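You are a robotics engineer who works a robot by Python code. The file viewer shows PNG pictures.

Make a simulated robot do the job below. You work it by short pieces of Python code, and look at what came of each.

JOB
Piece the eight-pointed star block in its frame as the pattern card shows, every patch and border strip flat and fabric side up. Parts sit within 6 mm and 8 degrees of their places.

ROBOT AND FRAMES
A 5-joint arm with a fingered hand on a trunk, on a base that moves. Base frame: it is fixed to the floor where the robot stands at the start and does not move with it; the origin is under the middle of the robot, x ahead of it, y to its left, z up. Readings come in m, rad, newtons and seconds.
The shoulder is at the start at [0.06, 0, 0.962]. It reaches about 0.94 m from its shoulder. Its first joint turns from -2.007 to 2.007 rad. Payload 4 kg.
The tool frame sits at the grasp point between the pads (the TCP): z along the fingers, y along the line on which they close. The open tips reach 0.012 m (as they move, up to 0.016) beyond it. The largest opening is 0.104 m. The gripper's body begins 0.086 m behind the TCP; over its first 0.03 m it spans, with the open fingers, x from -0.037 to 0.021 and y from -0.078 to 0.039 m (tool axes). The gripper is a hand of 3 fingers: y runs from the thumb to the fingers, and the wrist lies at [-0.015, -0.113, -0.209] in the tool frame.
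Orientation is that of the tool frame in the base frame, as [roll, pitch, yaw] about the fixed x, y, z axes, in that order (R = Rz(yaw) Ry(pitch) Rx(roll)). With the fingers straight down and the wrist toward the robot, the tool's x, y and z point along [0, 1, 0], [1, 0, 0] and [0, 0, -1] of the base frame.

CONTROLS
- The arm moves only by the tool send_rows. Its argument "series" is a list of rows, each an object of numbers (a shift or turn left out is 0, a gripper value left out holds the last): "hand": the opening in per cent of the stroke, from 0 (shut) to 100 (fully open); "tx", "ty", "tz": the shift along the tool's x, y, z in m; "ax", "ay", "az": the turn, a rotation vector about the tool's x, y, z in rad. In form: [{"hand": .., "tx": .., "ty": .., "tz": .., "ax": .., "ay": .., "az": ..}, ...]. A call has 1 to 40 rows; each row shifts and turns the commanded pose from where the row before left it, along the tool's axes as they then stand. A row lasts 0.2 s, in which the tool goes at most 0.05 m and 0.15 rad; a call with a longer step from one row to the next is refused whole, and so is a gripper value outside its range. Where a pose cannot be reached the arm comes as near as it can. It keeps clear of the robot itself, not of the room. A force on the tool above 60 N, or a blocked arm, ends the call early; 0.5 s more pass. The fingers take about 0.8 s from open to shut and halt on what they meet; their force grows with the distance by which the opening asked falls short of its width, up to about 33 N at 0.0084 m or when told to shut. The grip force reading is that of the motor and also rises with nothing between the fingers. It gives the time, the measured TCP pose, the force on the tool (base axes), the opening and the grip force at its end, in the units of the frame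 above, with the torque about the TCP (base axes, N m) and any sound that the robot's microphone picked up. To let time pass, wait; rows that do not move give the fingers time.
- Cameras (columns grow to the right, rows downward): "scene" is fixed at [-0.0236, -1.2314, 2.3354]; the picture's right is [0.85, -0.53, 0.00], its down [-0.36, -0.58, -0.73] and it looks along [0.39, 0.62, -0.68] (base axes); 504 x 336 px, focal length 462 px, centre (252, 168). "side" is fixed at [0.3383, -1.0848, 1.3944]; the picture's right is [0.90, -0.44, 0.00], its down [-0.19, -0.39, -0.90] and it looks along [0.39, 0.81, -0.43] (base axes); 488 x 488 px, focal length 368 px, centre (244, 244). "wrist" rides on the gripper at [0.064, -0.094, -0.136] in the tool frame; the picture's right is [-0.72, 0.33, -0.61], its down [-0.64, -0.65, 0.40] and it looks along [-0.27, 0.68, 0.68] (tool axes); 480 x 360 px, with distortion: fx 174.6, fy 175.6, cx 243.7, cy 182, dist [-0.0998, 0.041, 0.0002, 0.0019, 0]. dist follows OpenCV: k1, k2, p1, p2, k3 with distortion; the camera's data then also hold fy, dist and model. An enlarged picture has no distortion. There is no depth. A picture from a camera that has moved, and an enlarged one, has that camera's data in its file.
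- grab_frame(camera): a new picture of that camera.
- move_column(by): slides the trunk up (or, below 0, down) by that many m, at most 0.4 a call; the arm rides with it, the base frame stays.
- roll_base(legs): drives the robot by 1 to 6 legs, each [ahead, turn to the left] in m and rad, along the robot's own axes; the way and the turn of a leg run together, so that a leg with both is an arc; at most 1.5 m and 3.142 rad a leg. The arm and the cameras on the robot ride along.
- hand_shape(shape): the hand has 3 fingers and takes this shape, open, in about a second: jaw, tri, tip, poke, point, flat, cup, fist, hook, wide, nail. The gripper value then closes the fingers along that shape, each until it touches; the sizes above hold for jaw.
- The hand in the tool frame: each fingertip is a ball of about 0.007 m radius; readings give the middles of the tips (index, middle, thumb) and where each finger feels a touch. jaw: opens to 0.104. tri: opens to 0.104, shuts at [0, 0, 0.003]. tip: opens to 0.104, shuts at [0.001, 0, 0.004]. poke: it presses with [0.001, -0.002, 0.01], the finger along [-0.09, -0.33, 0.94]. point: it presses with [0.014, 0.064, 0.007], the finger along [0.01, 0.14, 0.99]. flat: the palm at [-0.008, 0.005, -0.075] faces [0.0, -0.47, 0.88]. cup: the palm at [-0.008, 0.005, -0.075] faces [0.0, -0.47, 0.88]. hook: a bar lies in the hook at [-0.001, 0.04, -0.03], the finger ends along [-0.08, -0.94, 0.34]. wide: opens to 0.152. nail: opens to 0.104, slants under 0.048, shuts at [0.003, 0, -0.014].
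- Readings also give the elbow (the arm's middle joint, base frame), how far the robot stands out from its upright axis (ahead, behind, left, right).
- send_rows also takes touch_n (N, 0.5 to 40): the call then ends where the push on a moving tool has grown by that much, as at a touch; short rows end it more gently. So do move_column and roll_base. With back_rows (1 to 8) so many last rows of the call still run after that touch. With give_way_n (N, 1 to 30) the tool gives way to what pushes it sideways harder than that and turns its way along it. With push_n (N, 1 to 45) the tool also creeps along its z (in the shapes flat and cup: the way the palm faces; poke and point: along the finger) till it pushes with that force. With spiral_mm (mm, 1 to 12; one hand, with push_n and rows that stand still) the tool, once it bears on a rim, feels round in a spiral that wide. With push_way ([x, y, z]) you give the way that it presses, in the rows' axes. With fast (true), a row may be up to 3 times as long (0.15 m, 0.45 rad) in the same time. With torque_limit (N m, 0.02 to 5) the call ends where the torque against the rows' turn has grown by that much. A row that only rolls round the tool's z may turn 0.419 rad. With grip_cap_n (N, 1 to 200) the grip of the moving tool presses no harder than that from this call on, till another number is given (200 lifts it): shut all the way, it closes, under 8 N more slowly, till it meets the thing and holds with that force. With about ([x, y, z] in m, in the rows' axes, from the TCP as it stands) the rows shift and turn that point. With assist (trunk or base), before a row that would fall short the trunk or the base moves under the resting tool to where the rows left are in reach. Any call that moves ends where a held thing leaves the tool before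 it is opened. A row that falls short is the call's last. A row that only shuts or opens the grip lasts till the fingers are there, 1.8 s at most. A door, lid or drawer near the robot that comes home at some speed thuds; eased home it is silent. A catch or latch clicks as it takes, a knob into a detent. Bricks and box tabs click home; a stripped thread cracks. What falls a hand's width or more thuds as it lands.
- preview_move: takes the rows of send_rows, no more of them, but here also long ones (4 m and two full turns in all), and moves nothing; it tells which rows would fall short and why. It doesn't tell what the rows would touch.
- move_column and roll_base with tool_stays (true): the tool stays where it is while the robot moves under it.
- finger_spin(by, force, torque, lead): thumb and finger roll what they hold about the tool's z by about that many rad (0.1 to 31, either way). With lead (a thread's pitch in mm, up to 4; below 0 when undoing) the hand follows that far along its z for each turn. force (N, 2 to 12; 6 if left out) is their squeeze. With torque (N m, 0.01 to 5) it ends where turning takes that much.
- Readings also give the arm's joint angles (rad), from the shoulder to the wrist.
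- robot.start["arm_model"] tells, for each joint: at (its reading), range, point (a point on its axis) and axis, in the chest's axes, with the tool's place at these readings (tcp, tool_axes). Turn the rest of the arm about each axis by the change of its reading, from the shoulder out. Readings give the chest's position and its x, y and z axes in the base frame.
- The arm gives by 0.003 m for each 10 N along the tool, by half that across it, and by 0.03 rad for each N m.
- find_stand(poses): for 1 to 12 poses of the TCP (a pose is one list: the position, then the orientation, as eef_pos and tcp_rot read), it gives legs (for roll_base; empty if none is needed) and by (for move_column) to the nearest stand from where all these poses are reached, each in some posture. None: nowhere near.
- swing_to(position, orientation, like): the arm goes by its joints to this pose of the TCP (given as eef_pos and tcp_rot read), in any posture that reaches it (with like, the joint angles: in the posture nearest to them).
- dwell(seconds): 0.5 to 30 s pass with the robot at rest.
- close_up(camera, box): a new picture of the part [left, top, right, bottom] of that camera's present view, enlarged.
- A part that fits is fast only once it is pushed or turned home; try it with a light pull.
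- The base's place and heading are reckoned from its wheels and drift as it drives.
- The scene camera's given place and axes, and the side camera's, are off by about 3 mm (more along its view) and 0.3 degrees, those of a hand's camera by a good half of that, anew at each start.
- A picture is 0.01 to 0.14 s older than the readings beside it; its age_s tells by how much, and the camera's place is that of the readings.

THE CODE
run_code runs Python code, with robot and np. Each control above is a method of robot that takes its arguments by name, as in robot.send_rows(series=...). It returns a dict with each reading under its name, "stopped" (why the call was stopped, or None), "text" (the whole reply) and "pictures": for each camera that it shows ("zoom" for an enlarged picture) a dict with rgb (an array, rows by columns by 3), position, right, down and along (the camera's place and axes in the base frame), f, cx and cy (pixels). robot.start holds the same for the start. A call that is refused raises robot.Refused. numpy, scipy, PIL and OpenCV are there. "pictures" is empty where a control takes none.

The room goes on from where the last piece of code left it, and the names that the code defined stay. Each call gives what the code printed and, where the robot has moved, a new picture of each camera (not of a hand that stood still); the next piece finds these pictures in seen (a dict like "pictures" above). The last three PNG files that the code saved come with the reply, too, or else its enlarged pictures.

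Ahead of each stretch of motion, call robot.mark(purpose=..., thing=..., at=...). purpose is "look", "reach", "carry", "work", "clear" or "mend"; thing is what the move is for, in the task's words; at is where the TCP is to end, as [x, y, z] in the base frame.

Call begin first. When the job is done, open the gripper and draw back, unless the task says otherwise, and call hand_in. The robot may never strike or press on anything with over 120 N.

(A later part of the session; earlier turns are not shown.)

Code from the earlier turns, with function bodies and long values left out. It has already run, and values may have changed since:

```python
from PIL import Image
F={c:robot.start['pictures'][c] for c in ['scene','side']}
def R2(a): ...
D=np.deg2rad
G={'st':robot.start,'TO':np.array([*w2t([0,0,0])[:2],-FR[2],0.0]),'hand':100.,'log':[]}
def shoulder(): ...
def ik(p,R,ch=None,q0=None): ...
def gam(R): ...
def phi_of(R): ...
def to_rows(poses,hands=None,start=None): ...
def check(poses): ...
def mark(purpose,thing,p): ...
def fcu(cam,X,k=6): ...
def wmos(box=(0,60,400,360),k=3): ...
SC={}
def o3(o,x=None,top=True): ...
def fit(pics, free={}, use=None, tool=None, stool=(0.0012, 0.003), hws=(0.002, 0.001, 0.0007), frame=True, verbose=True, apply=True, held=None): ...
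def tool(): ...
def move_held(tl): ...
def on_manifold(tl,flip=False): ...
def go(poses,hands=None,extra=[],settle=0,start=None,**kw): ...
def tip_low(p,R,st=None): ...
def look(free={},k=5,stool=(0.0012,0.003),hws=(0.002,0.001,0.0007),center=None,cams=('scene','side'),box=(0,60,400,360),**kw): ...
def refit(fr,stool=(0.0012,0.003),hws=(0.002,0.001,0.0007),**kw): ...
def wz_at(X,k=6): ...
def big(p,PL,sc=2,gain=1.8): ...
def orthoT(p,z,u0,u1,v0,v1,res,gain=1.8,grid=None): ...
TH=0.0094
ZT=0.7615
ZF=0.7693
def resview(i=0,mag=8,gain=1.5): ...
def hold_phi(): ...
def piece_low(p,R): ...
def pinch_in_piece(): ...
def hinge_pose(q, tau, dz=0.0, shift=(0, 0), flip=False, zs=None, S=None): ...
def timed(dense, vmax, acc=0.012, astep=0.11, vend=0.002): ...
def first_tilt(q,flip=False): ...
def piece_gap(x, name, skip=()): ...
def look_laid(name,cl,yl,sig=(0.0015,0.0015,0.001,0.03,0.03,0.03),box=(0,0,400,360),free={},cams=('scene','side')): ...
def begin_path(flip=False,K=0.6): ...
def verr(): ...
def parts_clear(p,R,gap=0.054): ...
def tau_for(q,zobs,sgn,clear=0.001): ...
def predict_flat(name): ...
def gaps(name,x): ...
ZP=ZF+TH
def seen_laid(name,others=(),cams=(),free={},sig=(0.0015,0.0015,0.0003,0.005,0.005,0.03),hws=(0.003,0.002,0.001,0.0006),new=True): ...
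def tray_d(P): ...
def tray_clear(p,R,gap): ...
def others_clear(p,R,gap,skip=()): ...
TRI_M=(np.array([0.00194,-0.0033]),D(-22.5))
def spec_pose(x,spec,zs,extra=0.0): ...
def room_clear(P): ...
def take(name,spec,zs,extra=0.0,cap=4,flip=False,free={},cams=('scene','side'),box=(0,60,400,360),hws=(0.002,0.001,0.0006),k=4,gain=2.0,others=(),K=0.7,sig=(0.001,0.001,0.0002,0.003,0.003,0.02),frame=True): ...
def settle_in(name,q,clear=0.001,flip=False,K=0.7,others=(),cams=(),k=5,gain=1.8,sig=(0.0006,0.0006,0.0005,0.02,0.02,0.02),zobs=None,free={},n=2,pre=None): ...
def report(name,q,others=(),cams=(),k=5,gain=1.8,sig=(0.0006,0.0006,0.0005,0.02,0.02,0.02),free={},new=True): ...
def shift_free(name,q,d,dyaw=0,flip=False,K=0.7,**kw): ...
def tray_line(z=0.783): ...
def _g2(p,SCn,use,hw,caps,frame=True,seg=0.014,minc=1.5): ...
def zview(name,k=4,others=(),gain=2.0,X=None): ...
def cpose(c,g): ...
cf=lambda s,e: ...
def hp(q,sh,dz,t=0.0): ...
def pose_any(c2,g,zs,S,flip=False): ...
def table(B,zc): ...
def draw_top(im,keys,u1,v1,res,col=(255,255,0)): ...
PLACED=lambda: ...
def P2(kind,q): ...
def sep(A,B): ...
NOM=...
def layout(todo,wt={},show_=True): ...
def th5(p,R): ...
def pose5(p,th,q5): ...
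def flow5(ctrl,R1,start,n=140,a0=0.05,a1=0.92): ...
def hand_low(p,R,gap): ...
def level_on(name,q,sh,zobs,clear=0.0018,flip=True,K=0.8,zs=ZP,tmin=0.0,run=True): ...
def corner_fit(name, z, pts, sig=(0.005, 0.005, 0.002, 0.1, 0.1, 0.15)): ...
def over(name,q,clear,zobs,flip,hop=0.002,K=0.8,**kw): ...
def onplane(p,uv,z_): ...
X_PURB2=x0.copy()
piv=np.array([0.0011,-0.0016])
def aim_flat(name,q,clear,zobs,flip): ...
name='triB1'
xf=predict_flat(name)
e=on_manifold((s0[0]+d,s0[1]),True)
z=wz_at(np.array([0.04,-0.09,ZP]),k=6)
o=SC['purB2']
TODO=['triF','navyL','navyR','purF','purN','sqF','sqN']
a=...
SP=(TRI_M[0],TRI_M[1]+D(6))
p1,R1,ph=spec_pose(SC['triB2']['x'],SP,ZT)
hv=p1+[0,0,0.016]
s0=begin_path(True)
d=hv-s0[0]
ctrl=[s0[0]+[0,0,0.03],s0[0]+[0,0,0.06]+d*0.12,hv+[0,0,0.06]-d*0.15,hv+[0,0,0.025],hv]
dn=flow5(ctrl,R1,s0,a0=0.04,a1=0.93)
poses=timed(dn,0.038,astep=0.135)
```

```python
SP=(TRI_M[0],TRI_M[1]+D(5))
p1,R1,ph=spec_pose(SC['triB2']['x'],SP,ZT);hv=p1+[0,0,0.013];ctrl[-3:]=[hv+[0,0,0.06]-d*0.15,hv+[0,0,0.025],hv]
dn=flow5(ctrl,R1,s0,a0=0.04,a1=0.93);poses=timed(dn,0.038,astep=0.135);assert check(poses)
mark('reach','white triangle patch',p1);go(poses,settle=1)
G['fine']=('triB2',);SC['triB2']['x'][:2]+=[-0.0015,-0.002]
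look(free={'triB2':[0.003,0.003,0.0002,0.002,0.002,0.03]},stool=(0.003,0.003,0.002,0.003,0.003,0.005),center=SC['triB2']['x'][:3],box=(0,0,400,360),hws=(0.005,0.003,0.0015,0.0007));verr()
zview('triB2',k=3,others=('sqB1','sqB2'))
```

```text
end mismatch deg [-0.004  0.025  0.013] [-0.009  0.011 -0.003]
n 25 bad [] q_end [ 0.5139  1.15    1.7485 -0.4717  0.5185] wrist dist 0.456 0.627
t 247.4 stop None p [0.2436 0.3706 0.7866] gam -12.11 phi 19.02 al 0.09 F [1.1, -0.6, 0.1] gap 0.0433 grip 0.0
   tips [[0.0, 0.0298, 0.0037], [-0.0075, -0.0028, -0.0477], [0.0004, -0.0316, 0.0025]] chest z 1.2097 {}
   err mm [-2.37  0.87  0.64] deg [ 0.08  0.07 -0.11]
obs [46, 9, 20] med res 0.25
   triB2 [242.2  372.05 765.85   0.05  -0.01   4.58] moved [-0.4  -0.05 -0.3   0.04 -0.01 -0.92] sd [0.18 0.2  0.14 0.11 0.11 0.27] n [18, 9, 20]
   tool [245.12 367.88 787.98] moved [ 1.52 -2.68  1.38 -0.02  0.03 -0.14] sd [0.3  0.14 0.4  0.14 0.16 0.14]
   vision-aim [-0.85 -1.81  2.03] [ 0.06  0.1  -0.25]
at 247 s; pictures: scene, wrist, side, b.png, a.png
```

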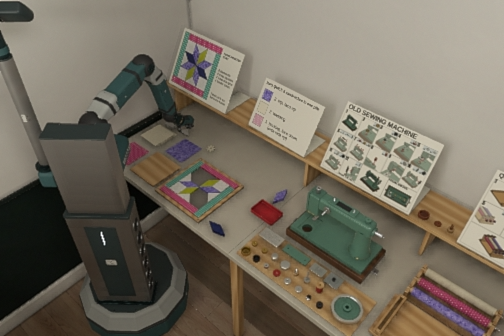

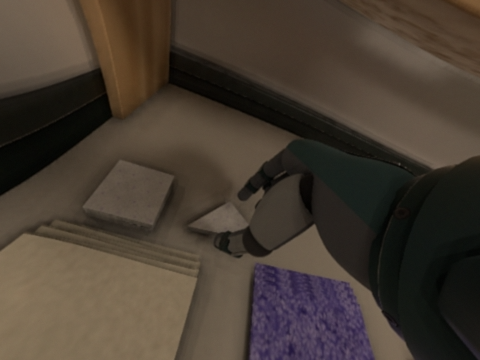

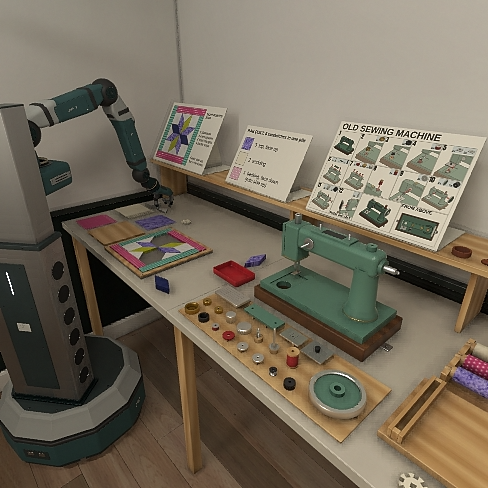

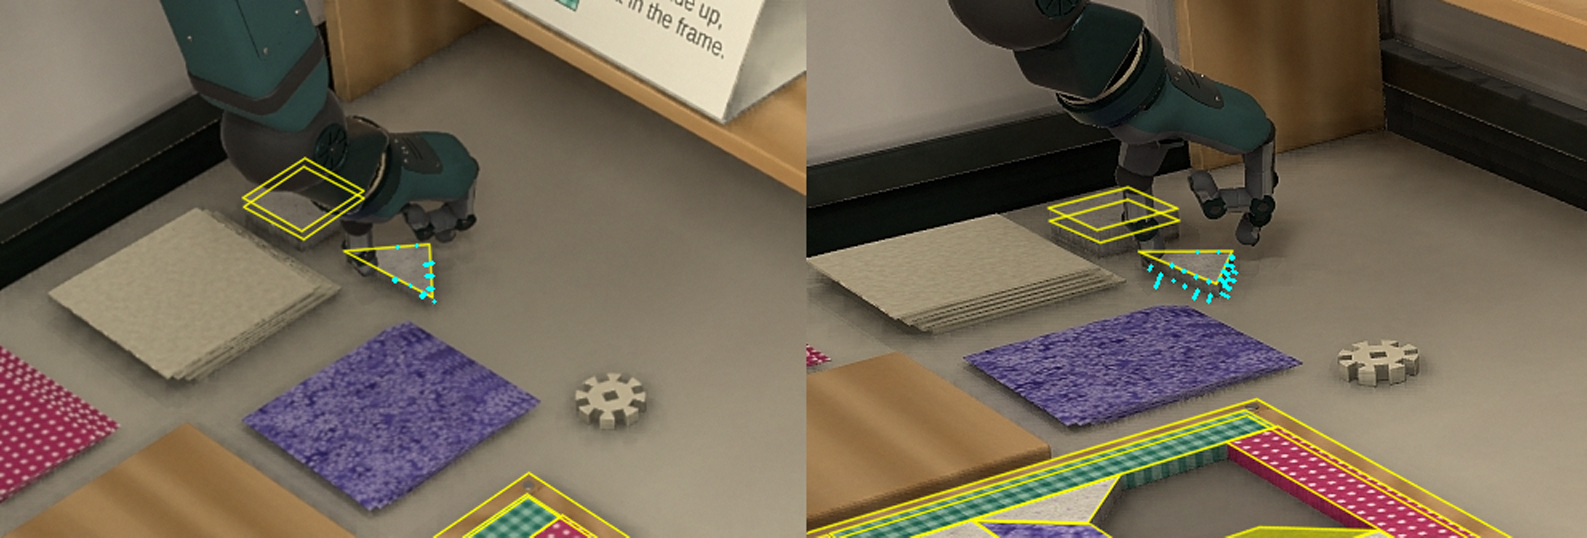

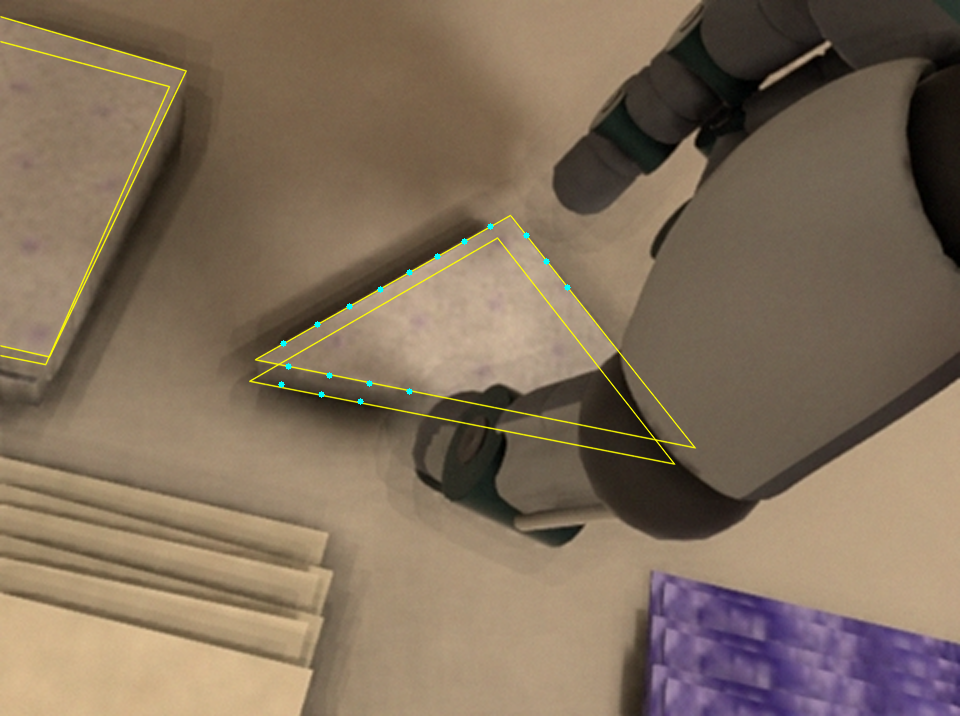

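```python
SP=(np.array([0.0015,-0.0045]),SP[1])
take('triB2',SP,ZT,extra=0.0006,cap=4,box=(0,0,400,360))
ob,cs=G['obs'],G['cams']
def survey(keys,sg=(0.001,0.001,0,0,0,0.01),apply=True,hws=(0.002,0.001,0.0007),out='c.png'):
    P=[fcu(cm,np.array([0,0,ZP]),5) for cm in F];old=G['fine'];G['fine']=tuple(keys)
    fit(P,free={k:list(sg) for k in keys},hws=hws,apply=apply);G['fine']=old
    im=orthoT(P[0],ZP,-0.15,0.15,-0.15,0.15,0.0003,gain=1.4);Image.fromarray(draw_top(im,PLACED(),0.15,0.15,0.0003)).save(out);return P
PS=survey(['purB2','triB1','sqA1','green1','teal2','triA2','purB1'],apply=False);G['obs'],G['cams']=ob,cs
```

```text
t 249.2 stop None p [0.2424 0.3687 0.7734] gam -12.55 phi 19.25 al -0.03 F [-0.1, -0.1, 0.6] gap 0.0281 grip 3.6
   tips [[0.0002, 0.019, 0.0047], [-0.008, -0.0035, -0.0501], [-0.0006, -0.0249, 0.0031]] chest z 1.2097 {'touch': [[0.0025, 0.0135, 0.0048], None, [0.0022, -0.0196, 0.0048]]}
   err mm [-1.2   2.36 -0.14] deg [-0.28  0.03  0.36]
obs [43, 6, 11] med res 0.36
   triB2 [239.36 373.27 765.81   0.09  -0.07   6.17] moved [-0.63  0.73 -0.04  0.04 -0.07  1.59] sd [0.17 0.2  0.16 0.17 0.17 0.3 ] n [16, 6, 11]
   tool [243.89 365.67 774.64] moved [ 1.53 -0.18  0.42  0.06  0.01 -0.21] sd [0.21 0.13 0.28 0.1  0.11 0.09]
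   vision-aim [ 0.25 -0.67  1.1 ] [-0.14  0.07  0.15]
   in hand [ 3.11 -6.09 10.46] hold_phi 19.3 tips above its bottom [1.8 2.1] pinch in piece [ 4.2 -6.8  5.2] -18.9
obs [186, 190] med res 0.15
   purB2 [ 22.2  -50.42 774.    -0.01   0.01 113.69] moved [0.7  0.65 0.   0.   0.   1.25] sd [0.17 0.4  0.   0.   0.   0.27] n [19, 19]
   triB1 [ -0.96 -87.44 774.     0.     0.    88.67] moved [-0.17 -0.46  0.    0.    0.   -0.03] sd [0.19 0.14 0.   0.   0.   0.3 ] n [14, 14]
   sqA1 [ 72.63 -71.04 774.     0.     0.     0.08] moved [0.24 0.23 0.   0.   0.   0.1 ] sd [0.14 0.16 0.   0.   0.   0.33] n [16, 16]
   green1 [ 51.86 -20.79 774.     0.     0.   -23.08] moved [ 0.42 -0.37  0.    0.    0.   -0.16] sd [0.32 0.18 0.   0.   0.   0.27] n [16, 16]
   teal2 [ -16.13 -117.99  774.      0.      0.      0.08] moved [-0.03 -0.42  0.    0.    0.   -0.15] sd [0.06 0.07 0.   0.   0.   0.05] n [92, 92]
   triA2 [ -1.21  86.95 774.     0.     0.   -90.09] moved [-0.58 -0.78  0.    0.    0.   -0.23] sd [0.31 0.15 0.   0.   0.   0.33] n [13, 17]
   purB1 [-20.79  50.36 773.98  -0.     0.   112.47] moved [0.02 0.44 0.   0.   0.   0.04] sd [0.19 0.43 0.   0.   0.   0.34] n [16, 16]
at 249 s; pictures: scene, wrist, side, b.png, a.png, c.png
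```

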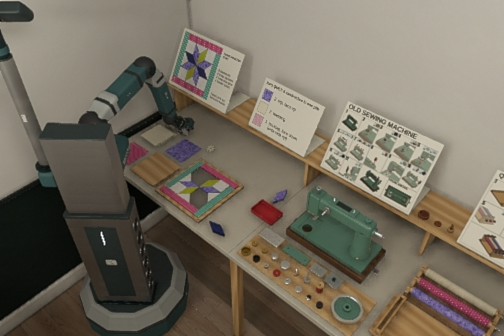

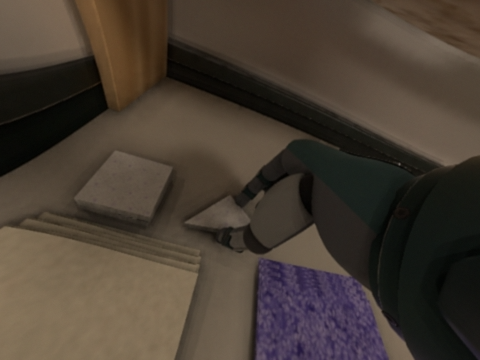

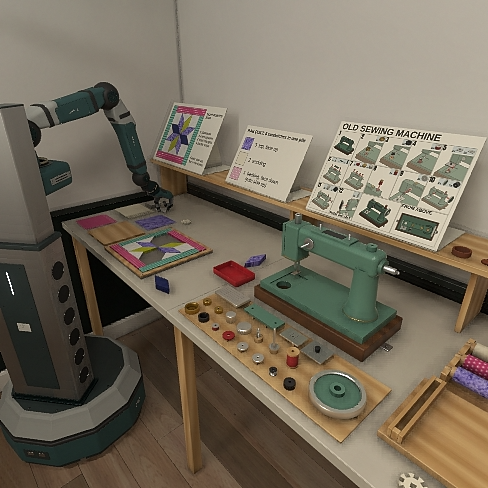

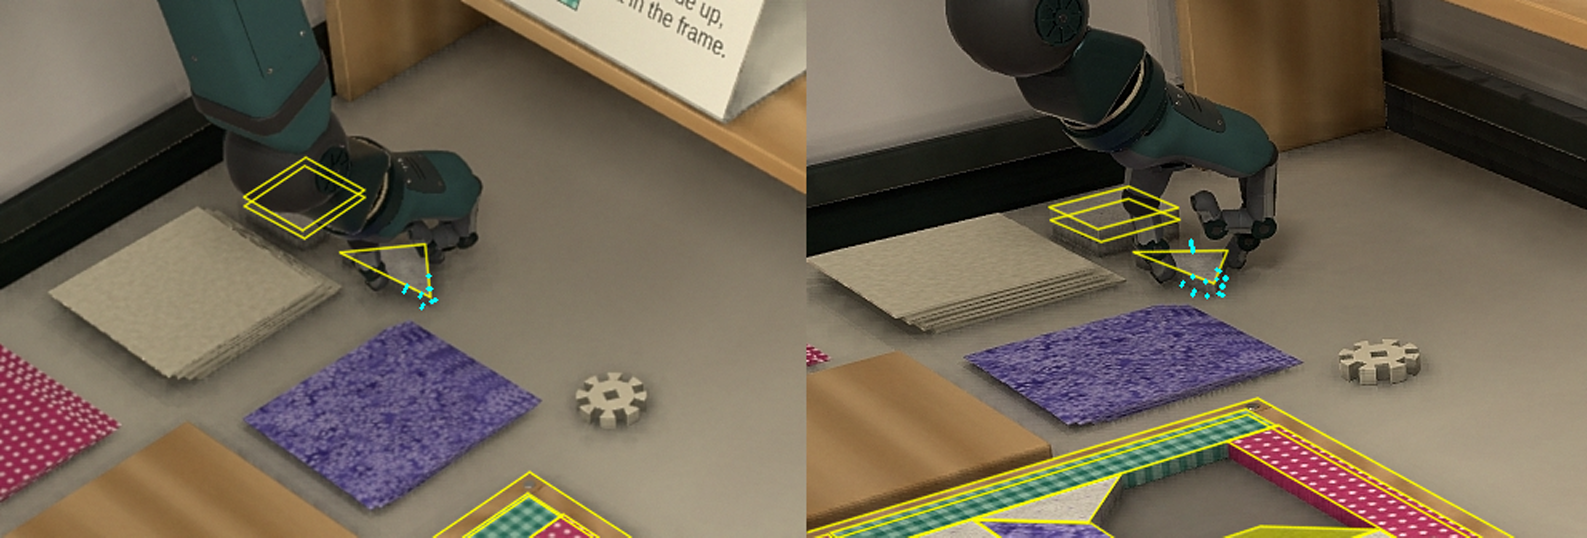

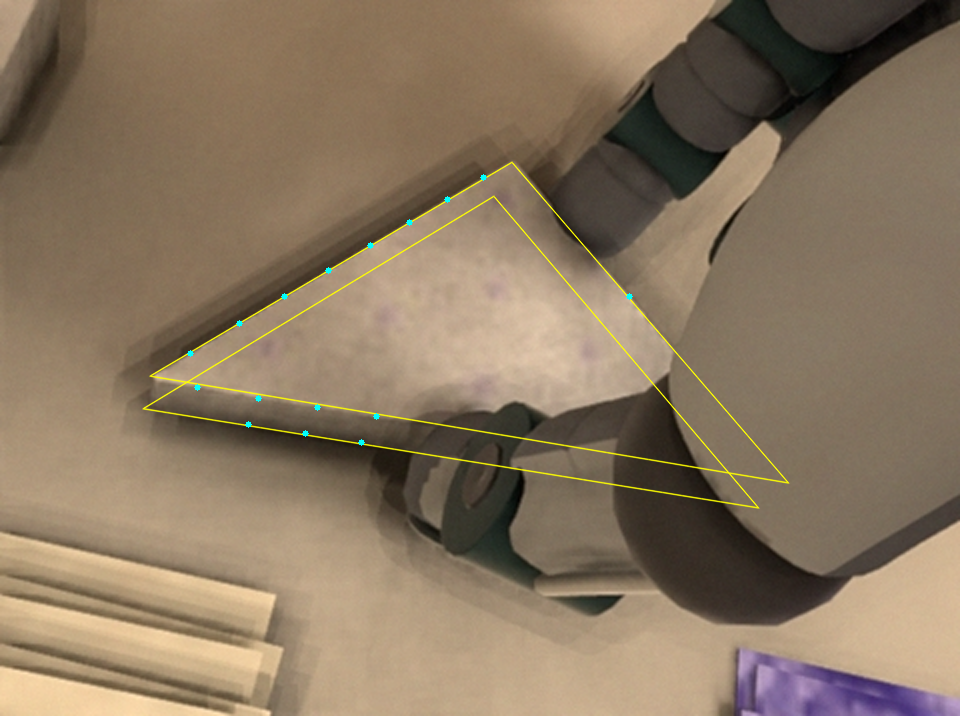

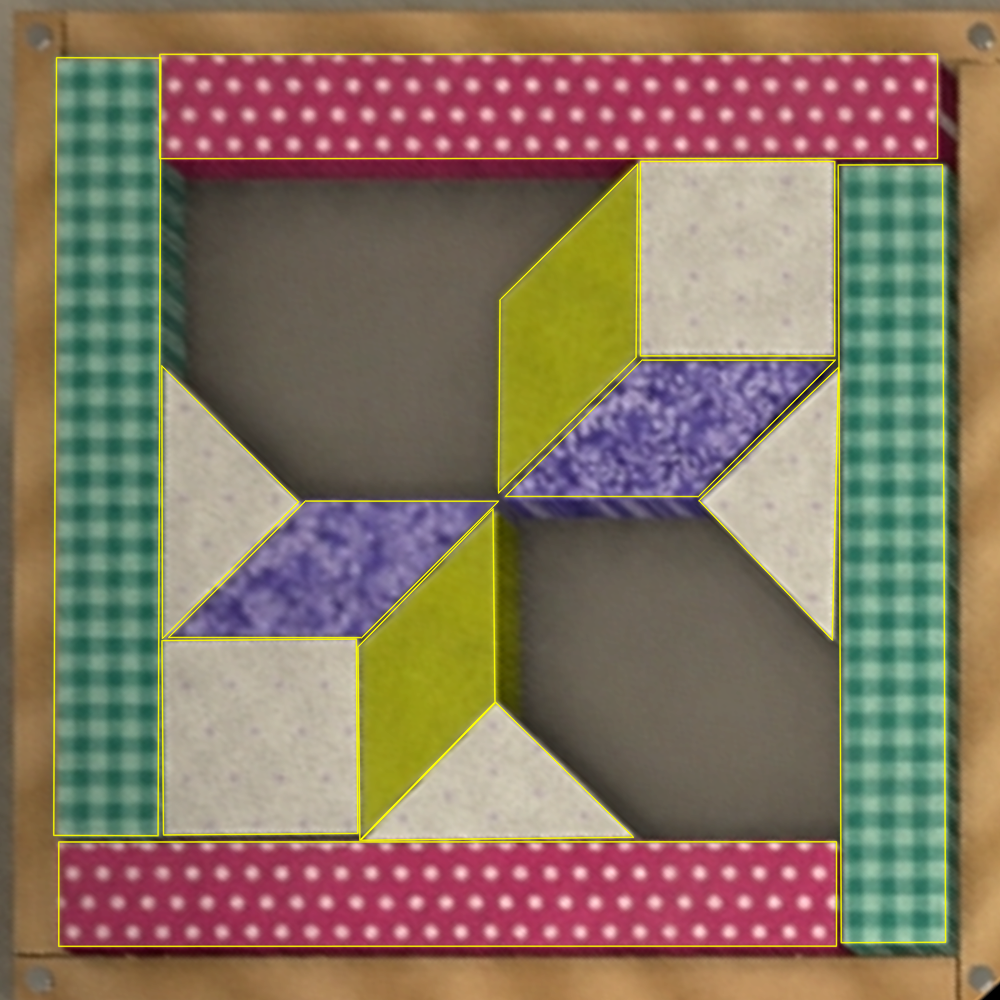

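```python
SC['purB2']['x'][[0,1,5]]=[0.0219,-0.0507,D(113.0)];SC['sqA1']['x'][:2]=[0.0727,-0.0712];SC['teal2']['x'][1]=-0.1178;SC['green1']['x'][:2]=[0.0516,-0.0206]
qF=np.array([0.0880,0.0006,D(179.8)]);t0=first_tilt(qF);print('tilt',np.degrees(t0))
shF=np.array([-0.0012,0.0055])
e=hinge_pose(qF,t0,0.005,shF,zs=ZP);print(e[0],np.degrees([gam(e[1]),phi_of(e[1])]),np.degrees(ik(*e[:2])[0]),np.round(o3(SC['triB2'],e[2],False),4))
s0=begin_path();d=e[0]-s0[0];d[2]=0
ctrl=[s0[0]+[0,0,0.04],s0[0]+[0,0,0.075]+d*0.12,e[0]+[0,0,0.045]-d*0.15,e[0]+[0,0,0.02],e[0]]
dn=flow5(ctrl,e[1],s0,a0=0.06,a1=0.95);poses=timed(dn,0.038,astep=0.135);assert check(poses)
print('piece low',np.round([piece_low(*x)[:,2].min() for x in poses],3),'hand low',np.round([hand_low(*x,0.027) for x in poses],3),min(parts_clear(*x,0.027).min() for x in poses))
pv=robot.preview_move(series=to_rows(poses,start=s0))['text'];print(pv);assert 'every row is in reach' in pv
mark('carry',G['thing'],e[0]-[0,0,0.02]);go(poses,settle=1)
G['pics']=[wmos((0,0,400,360))]+[fcu(cm,SC['triB2']['x'][:3],5) for cm in F]
xs,tl=fit(G['pics'],free={},use=[k for k in PLACED() if k!='triB2'],stool=(0.004,0.006),hws=(0.005,0.003,0.002,0.001,0.0007));G['tool']=tl;move_held(tl)
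Image.fromarray(resview(0)).save('c.png')
refit({'triB2':[0.001,0.001,0.001,0.03,0.03,0.02]},stool=(0.0003,0.001),tool=tl,hws=(0.002,0.001,0.0006));verr();zview('triB2',others=('pink1','green1','sqA1'))
print(G['inhand'][0]*1e3,hold_phi(),np.array(tip_low(*tool())),o3(SC['triB2'],top=False),pinch_in_piece())
```

```text
tilt -26.3662757302051
[0.0798 0.0045 0.8139] [160.8336  -6.6321] [ 68.6409  70.2925  73.8293  73.385  169.0702] [[ 0.0587  0.0037  0.795 ]
 [ 0.1003 -0.0348  0.7837]
 [ 0.0979  0.0393  0.8181]]
end mismatch deg [-0.007  0.008  0.001] [-0.008  0.013  0.01 ]
n 28 bad [] q_end [1.198  1.2268 1.2886 1.2808 2.9508] wrist dist 0.46 0.6
piece low [0.769 0.789 0.805 0.815 0.82  0.822 0.824 0.825 0.826 0.826 0.826 0.826 0.826 0.826 0.826 0.826 0.826 0.827 0.827 0.827 0.827 0.823 0.819 0.814 0.808 0.8   0.789 0.784] hand low [0.771 0.79  0.806 0.815 0.819 0.822 0.823 0.824 0.825 0.826 0.826 0.827 0.827 0.828 0.829 0.83  0.83  0.831 0.832 0.833 0.833 0.833 0.831 0.829 0.824 0.817 0.807 0.801] 0.059
every row is in reach
fingertips at the last pose, as now bent (base frame): [[0.645, 0.218, 0.807], [0.667, 0.218, 0.862], [0.689, 0.216, 0.808]]
t 255.3 stop None p [0.0822 0.0042 0.8112] gam 161.39 phi -7.05 al 0.26 F [-0.4, -0.1, -0.2] gap 0.0271 grip 3.6
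   tips [[0.0002, 0.019, 0.0047], [-0.0081, -0.0033, -0.0548], [-0.0007, -0.0251, 0.0036]] chest z 1.2097 {'touch': [[0.0014, 0.0148, 0.0052], None, [0.0011, -0.0188, 0.0049]]}
   err mm [ 2.44 -0.26 -2.69] deg [ 0.31 -0.38  0.55]
obs [388, 0, 0] med res 0.46
   tool [ 82.34   3.83 810.82] moved [ 0.12 -0.4  -0.38 -0.33 -0.05 -0.12] sd [0.04 0.04 0.07 0.03 0.02 0.01]
obs [408, 11, 13] med res 0.41
   triB2 [  87.62    0.01  800.54  -25.81    8.24 -178.2 ] moved [ 0.03 -0.07  0.43 -1.32 -0.54  1.5 ] sd [0.11 0.16 0.17 0.47 0.68 0.25] n [17, 11, 13]
   tool [ 82.35   3.83 810.8 ] moved [ 0.    0.01 -0.02 -0.01  0.    0.  ] sd [0.04 0.04 0.06 0.02 0.02 0.01]
   vision-aim [ 2.56 -0.66 -3.09] [-0.03 -0.43  0.43]
[ 3.1259 -6.1499 10.0086] 20.325043215107645 [0.799  0.7996] [[ 0.0612  0.0021  0.7926]
 [ 0.1042 -0.0347  0.7805]
 [ 0.0992  0.0388  0.816 ]] (array([ 0.0043, -0.0068,  0.0045]), array([ 0.939 , -0.3427, -0.029 ]))
at 255 s; pictures: scene, wrist, side, c.png, b.png, a.png
```

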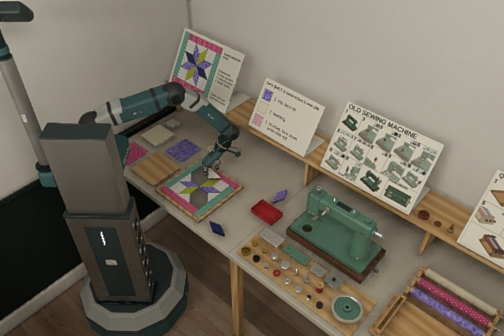

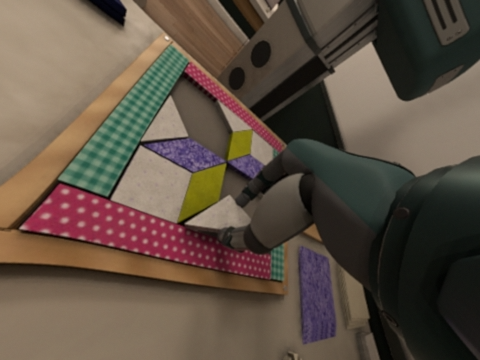

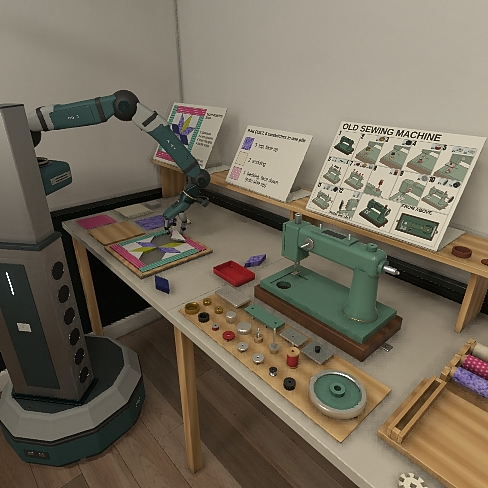

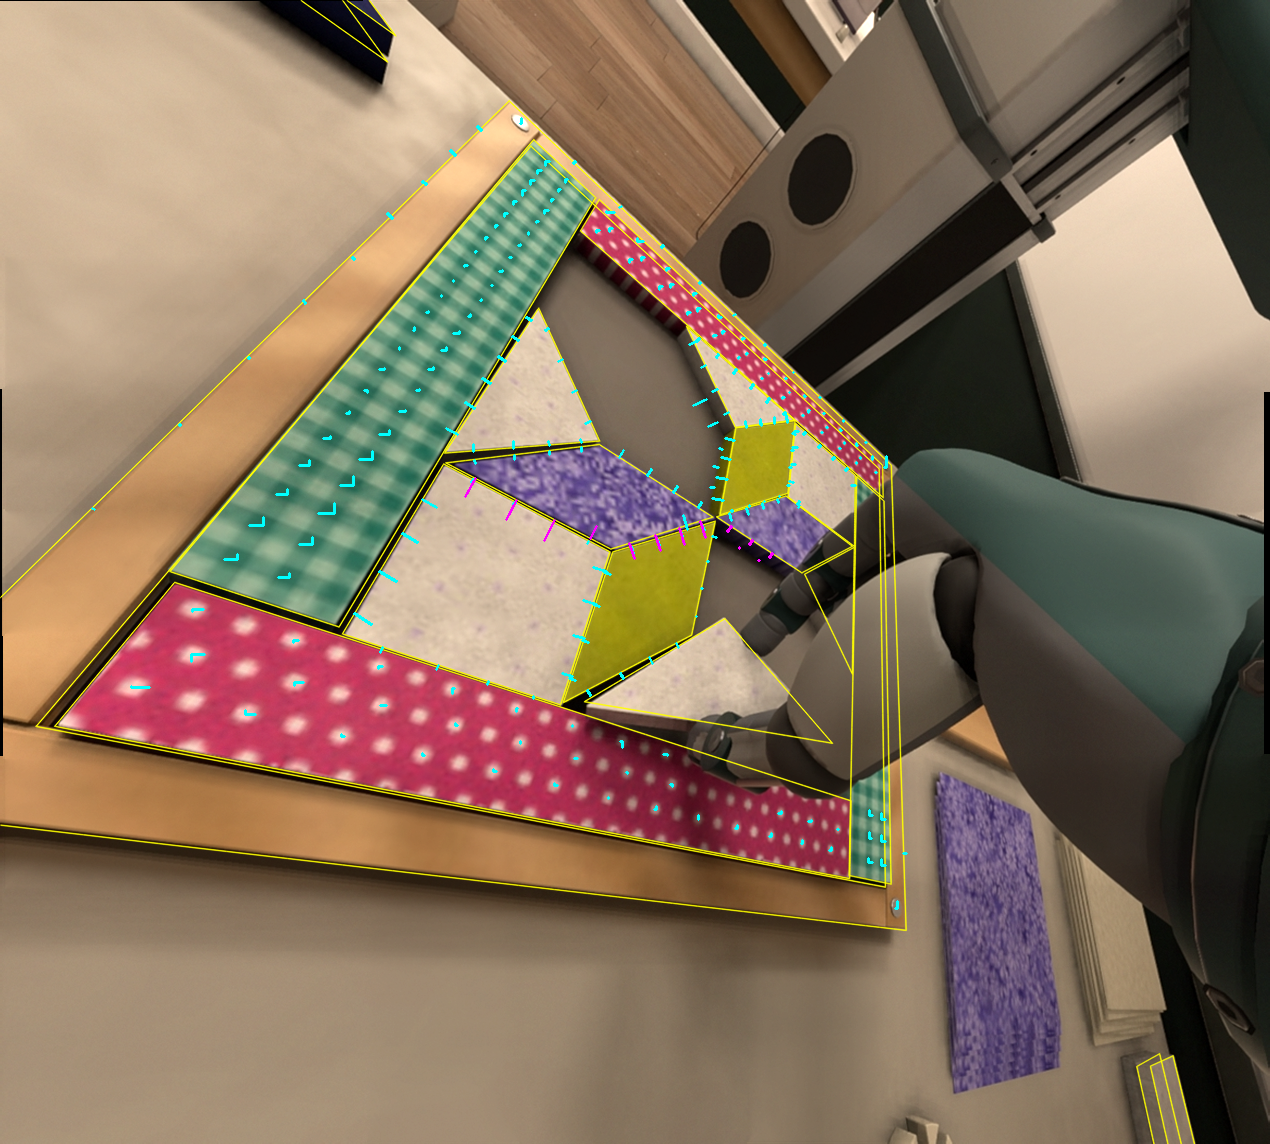

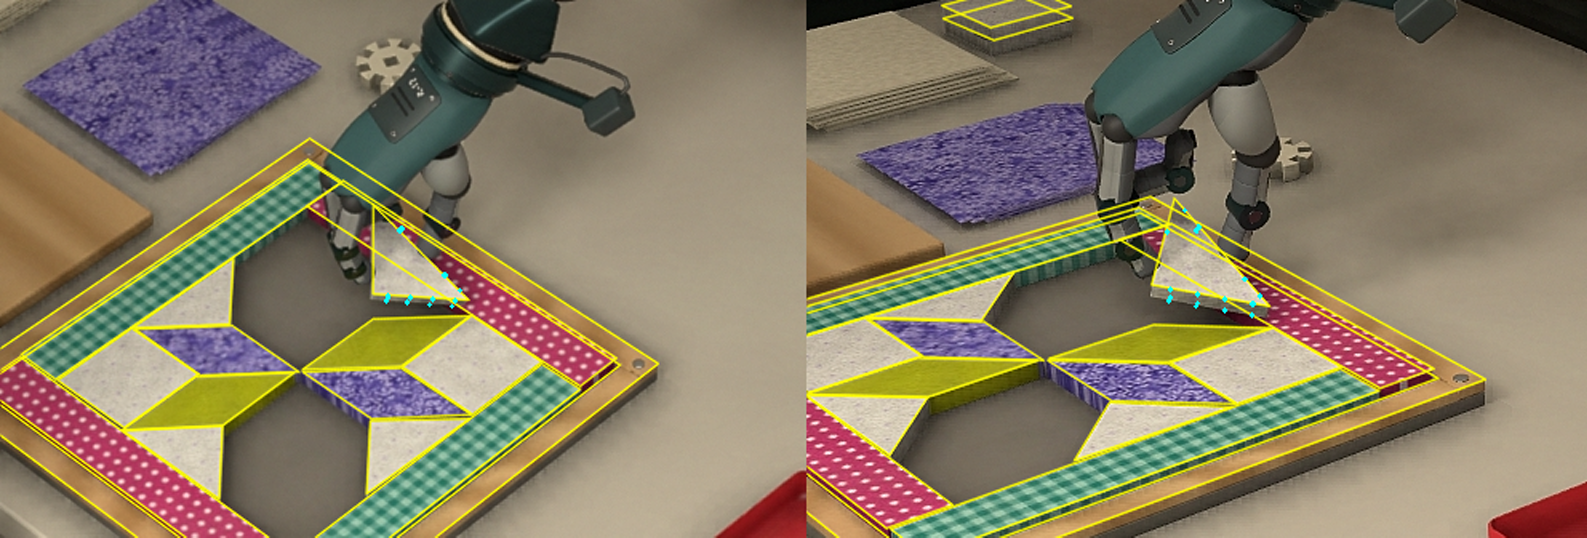

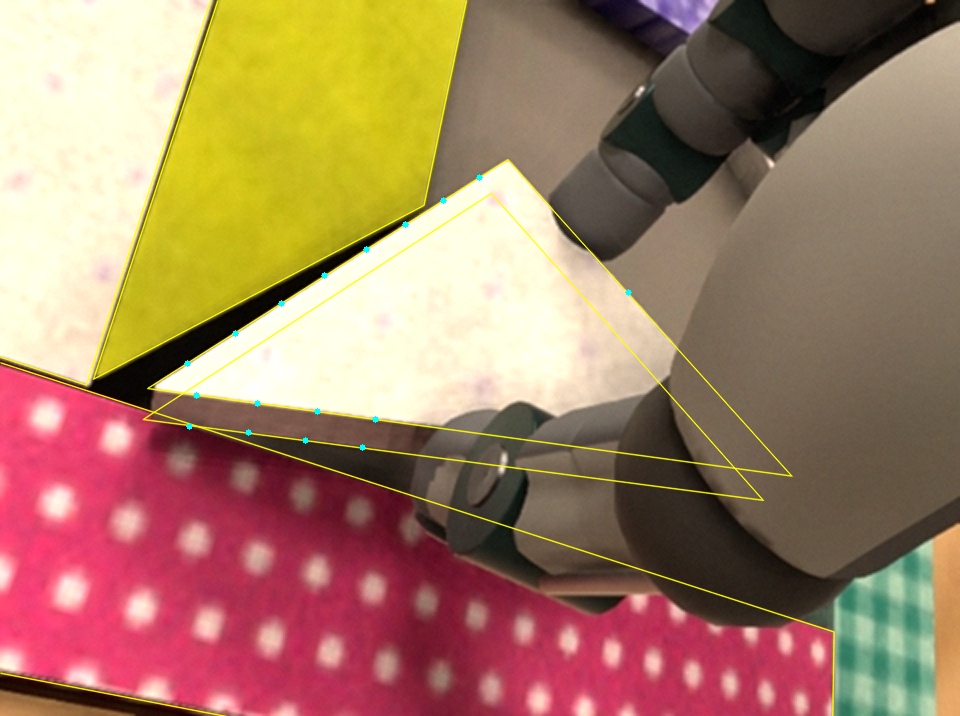

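```python
P5=[G['pics'][0]]+[fcu(cm,np.array([0.02,-0.03,ZP]),5) for cm in F];G['pics']=P5
ks=['purB2','triB1','sqA1','green1'];G['fine']=tuple(ks)+('triB2',)
fr={k:[0.0007,0.0007,0,0,0,0.008] for k in ks};fr.update({k:[0.0004,0.0004,0,0,0,0.003] for k in('teal2','pink1')});fr['triB2']=[0.001,0.001,0.001,0.02,0.02,0.02]
refit(fr,stool=(0.0006,0.002),tool=tool(),hws=(0.0012,0.0008,0.0006));G['fine']=('triB2',)
t0=first_tilt(qF);te=tau_for(qF,(ZF,ZP),-1,0.0013);print(np.degrees([t0,te]))
for t,sh in[(t0,(-0.0008,0.0055)),(te,(0,0.002)),(te,(0,0.003)),(D(-16),(0,0.003))]:
    h=hinge_pose(qF,t,0,sh);print(np.degrees(t).round(1),sh,piece_gap(h[2],'triB2'),piece_gap(h[2],'triB2',('green1',)),np.degrees(ik(*h[:2])[0]).round(1),np.round(tip_low(*h[:2]),4))
```

```text
obs [468, 206, 208] med res 0.19
   purB2 [ 21.9  -50.88 774.    -0.01   0.01 113.87] moved [ 0.   -0.18  0.    0.    0.    0.87] sd [0.13 0.22 0.   0.   0.   0.16] n [30, 19, 19]
   triB1 [ -0.83 -87.4  774.     0.     0.    88.58] moved [-0.04 -0.42  0.    0.    0.   -0.13] sd [0.12 0.07 0.   0.   0.   0.15] n [28, 14, 14]
   sqA1 [ 72.78 -70.9  774.     0.     0.     0.01] moved [0.08 0.3  0.   0.   0.   0.03] sd [0.09 0.08 0.   0.   0.   0.18] n [32, 16, 16]
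   green1 [ 52.08 -20.75 774.     0.     0.   -23.1 ] moved [ 0.48 -0.15  0.    0.    0.   -0.19] sd [0.15 0.11 0.   0.   0.   0.13] n [32, 16, 16]
   teal2 [ -16.12 -117.96  774.      0.      0.      0.06] moved [-0.02 -0.16  0.    0.    0.   -0.17] sd [0.05 0.04 0.   0.   0.   0.03] n [92, 92, 92]
   pink1 [118.12 -14.6  774.     0.     0.    90.01] moved [ 0.01 -0.    0.    0.    0.   -0.02] sd [0.06 0.07 0.   0.   0.   0.04] n [62, 38, 38]
   triB2 [  87.59   -0.03  800.58  -25.91    8.15 -178.08] moved [-0.03 -0.04  0.04 -0.11 -0.1   0.12] sd [0.11 0.16 0.17 0.44 0.62 0.25] n [17, 11, 13]
   tool [ 82.42   3.72 810.97] moved [ 0.07 -0.11  0.17 -0.   -0.04 -0.02] sd [0.06 0.06 0.08 0.03 0.02 0.02]
[-25.6984 -13.7438]
-25.7 (-0.0008, 0.0055) (np.float64(0.0003891866580867376), 'green1') (np.float64(0.0017751887789738269), 'pink1') [ 68.3  72.4  72.4  72.4 172. ] [0.7867 0.7869]
-13.7 (0, 0.002) (np.float64(0.00039154740200041116), 'green1') (np.float64(0.000975242162435469), 'pink1') [ 68.1  73.6  71.1  72.5 171.8] [0.7797 0.78  ]
-13.7 (0, 0.003) (np.float64(0.0009659771709281673), 'green1') (np.float64(0.0009752269100444383), 'pink1') [ 68.   73.6  71.3  72.4 172. ] [0.7797 0.78  ]
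-16.0 (0, 0.003) (np.float64(0.000698348559745765), 'green1') (np.float64(0.0009752269100444383), 'pink1') [ 68.   73.4  71.4  72.5 171.9] [0.7811 0.7814]
at 255 s; pictures: a.png, b.png
```

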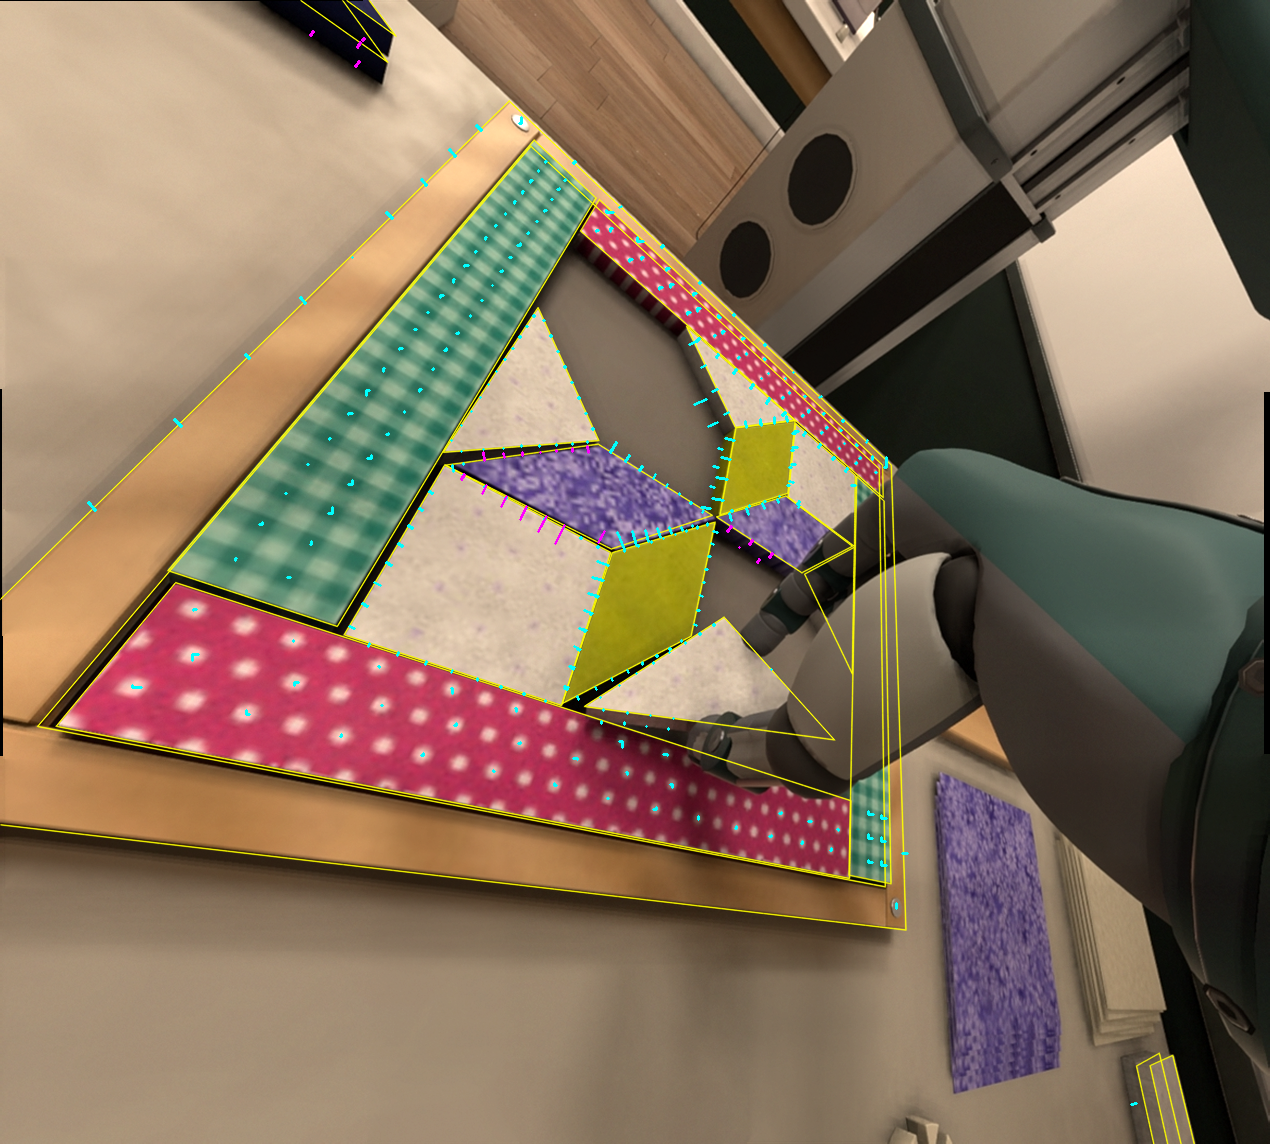

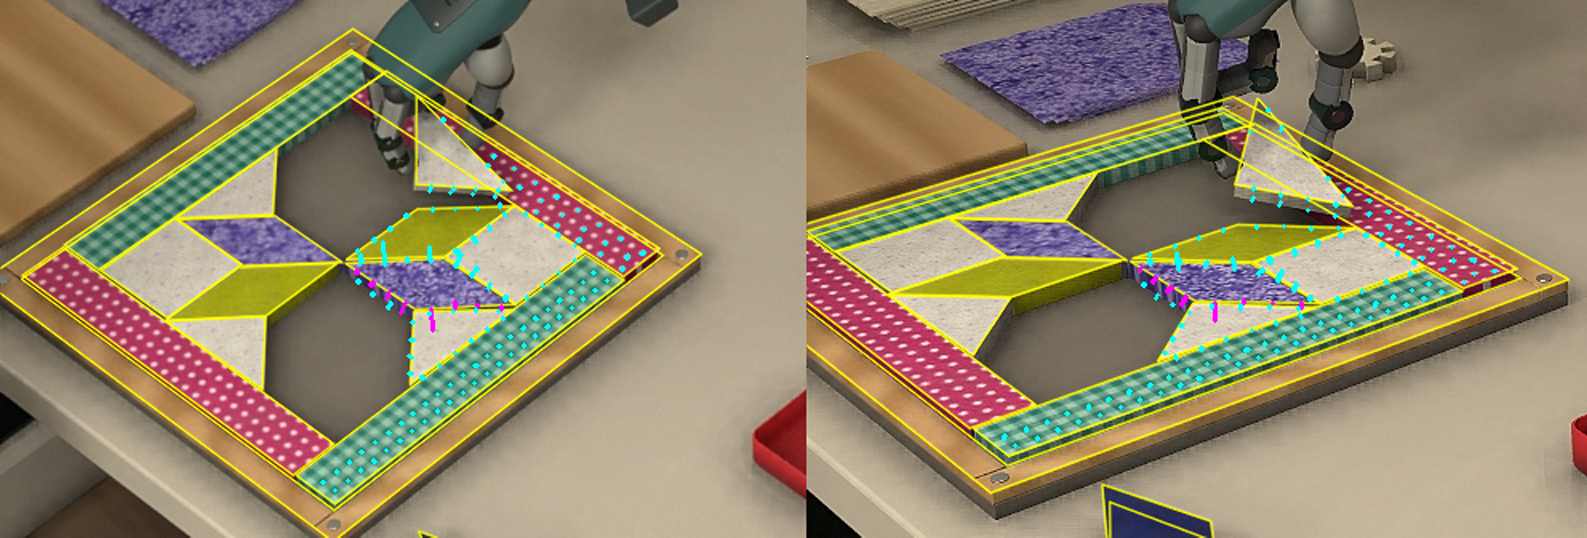

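```python
qF=np.array([0.0875,0.0006,D(180.7)]);name='triB2'
t0=first_tilt(qF);te=tau_for(qF,(ZF,ZP),-1,0.0016);sh0=np.array([-0.0012,0.0066]);sh1=np.array([-0.0004,0.0048])
s0=begin_path(True,0.8)
arc=[hinge_pose(qF,t0+(te-t0)*f,0,sh0+(sh1-sh0)*f) for f in np.linspace(0,1,8)];top=hinge_pose(qF,t0,0.0105,sh0)
print([round(piece_gap(a[2],name)[0]*1e3,2) for a in arc],np.degrees([t0,te]))
dn=[s0,top[:2]]+[a[:2] for a in arc];poses=timed(dn,0.005);assert check(poses);print([np.round((x[0]-s0[0])*1e3,1) for x in poses])
pin=pinch_in_piece();mark('carry',G['thing'],poses[-1][0]);go(poses,settle=1)
look_laid(name,*pin,cams=('scene','side'),sig=(0.002,0.002,0.001,0.04,0.04,0.04));verr();zview(name,others=('pink1','green1'));xf=predict_flat(name)
print(np.round(o3(SC[name],top=False),4),np.round(xf[[0,1,5]]*[1e3,1e3,57.3],2),gaps(name,xf),piece_gap(SC[name]['x'],name))
```

```text
[np.float64(0.82), np.float64(0.93), np.float64(1.11), np.float64(1.2), np.float64(1.37), np.float64(1.46), np.float64(1.35), np.float64(1.23)] [-26.5298 -14.2129]
n 7 bad [] q_end [1.1856 1.2804 1.2522 1.2608 2.9823] wrist dist 0.6 0.606
[array([-0.9,  0.7, -0.8]), array([-1.9,  1.5, -1.6]), array([-2.6,  2.1, -3.3]), array([-2.6,  2.1, -7.9]), array([ -2.6,   2.1, -12.4]), array([ -1.3,   3.6, -16.3]), array([ -0.2,   4.7, -19.8])]
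t 257.2 stop None p [0.0813 0.0096 0.79  ] gam 160.48 phi -5.67 al -0.32 F [-0.6, -0.6, 1.1] gap 0.0277 grip 4.0
   tips [[0.0002, 0.019, 0.0047], [-0.0081, -0.0033, -0.0548], [0.0005, -0.0238, 0.0023]] chest z 1.2097 {'touch': [[0.0023, 0.0144, 0.0035], None, [0.0016, -0.0188, 0.0051]]}
   err mm [-0.42  0.98 -1.71] deg [0.24 0.25 0.36]
tilt now -12.5
obs [398, 8, 10] med res 0.27
   triB2 [  85.64    3.69  780.88  -11.69    3.21 -179.93] moved [-0.5  -0.43 -0.34  0.01 -1.08 -0.29] sd [0.1  0.16 0.16 0.39 0.71 0.23] n [15, 8, 10]
   tool [ 81.55   9.59 790.68] moved [ 0.   -0.    0.01 -0.   -0.   -0.  ] sd [0.04 0.03 0.06 0.02 0.02 0.01]
   reading-vision [-0.29  0.01 -0.68] in hand [ 5.08 -5.86  9.34] change [0.6  0.33 0.29] [-0.98  0.37  0.27] hold_phi 6.6 
   tips low [0.779  0.7804] piece low [0.7748 0.7688 0.7853]
   vision-aim [-0.13  0.96 -1.03] [-0.02  0.18  0.13]
[[ 0.0587  0.0048  0.7748]
 [ 0.0998 -0.0355  0.7688]
 [ 0.0992  0.0446  0.7853]] [  86.11    5.41 -179.93] {'pink1': 2.67, 'green1': 2.71} (np.float64(0.0012469997851936657), 'green1')
at 257 s; pictures: scene, wrist, side, b.png, a.png
```

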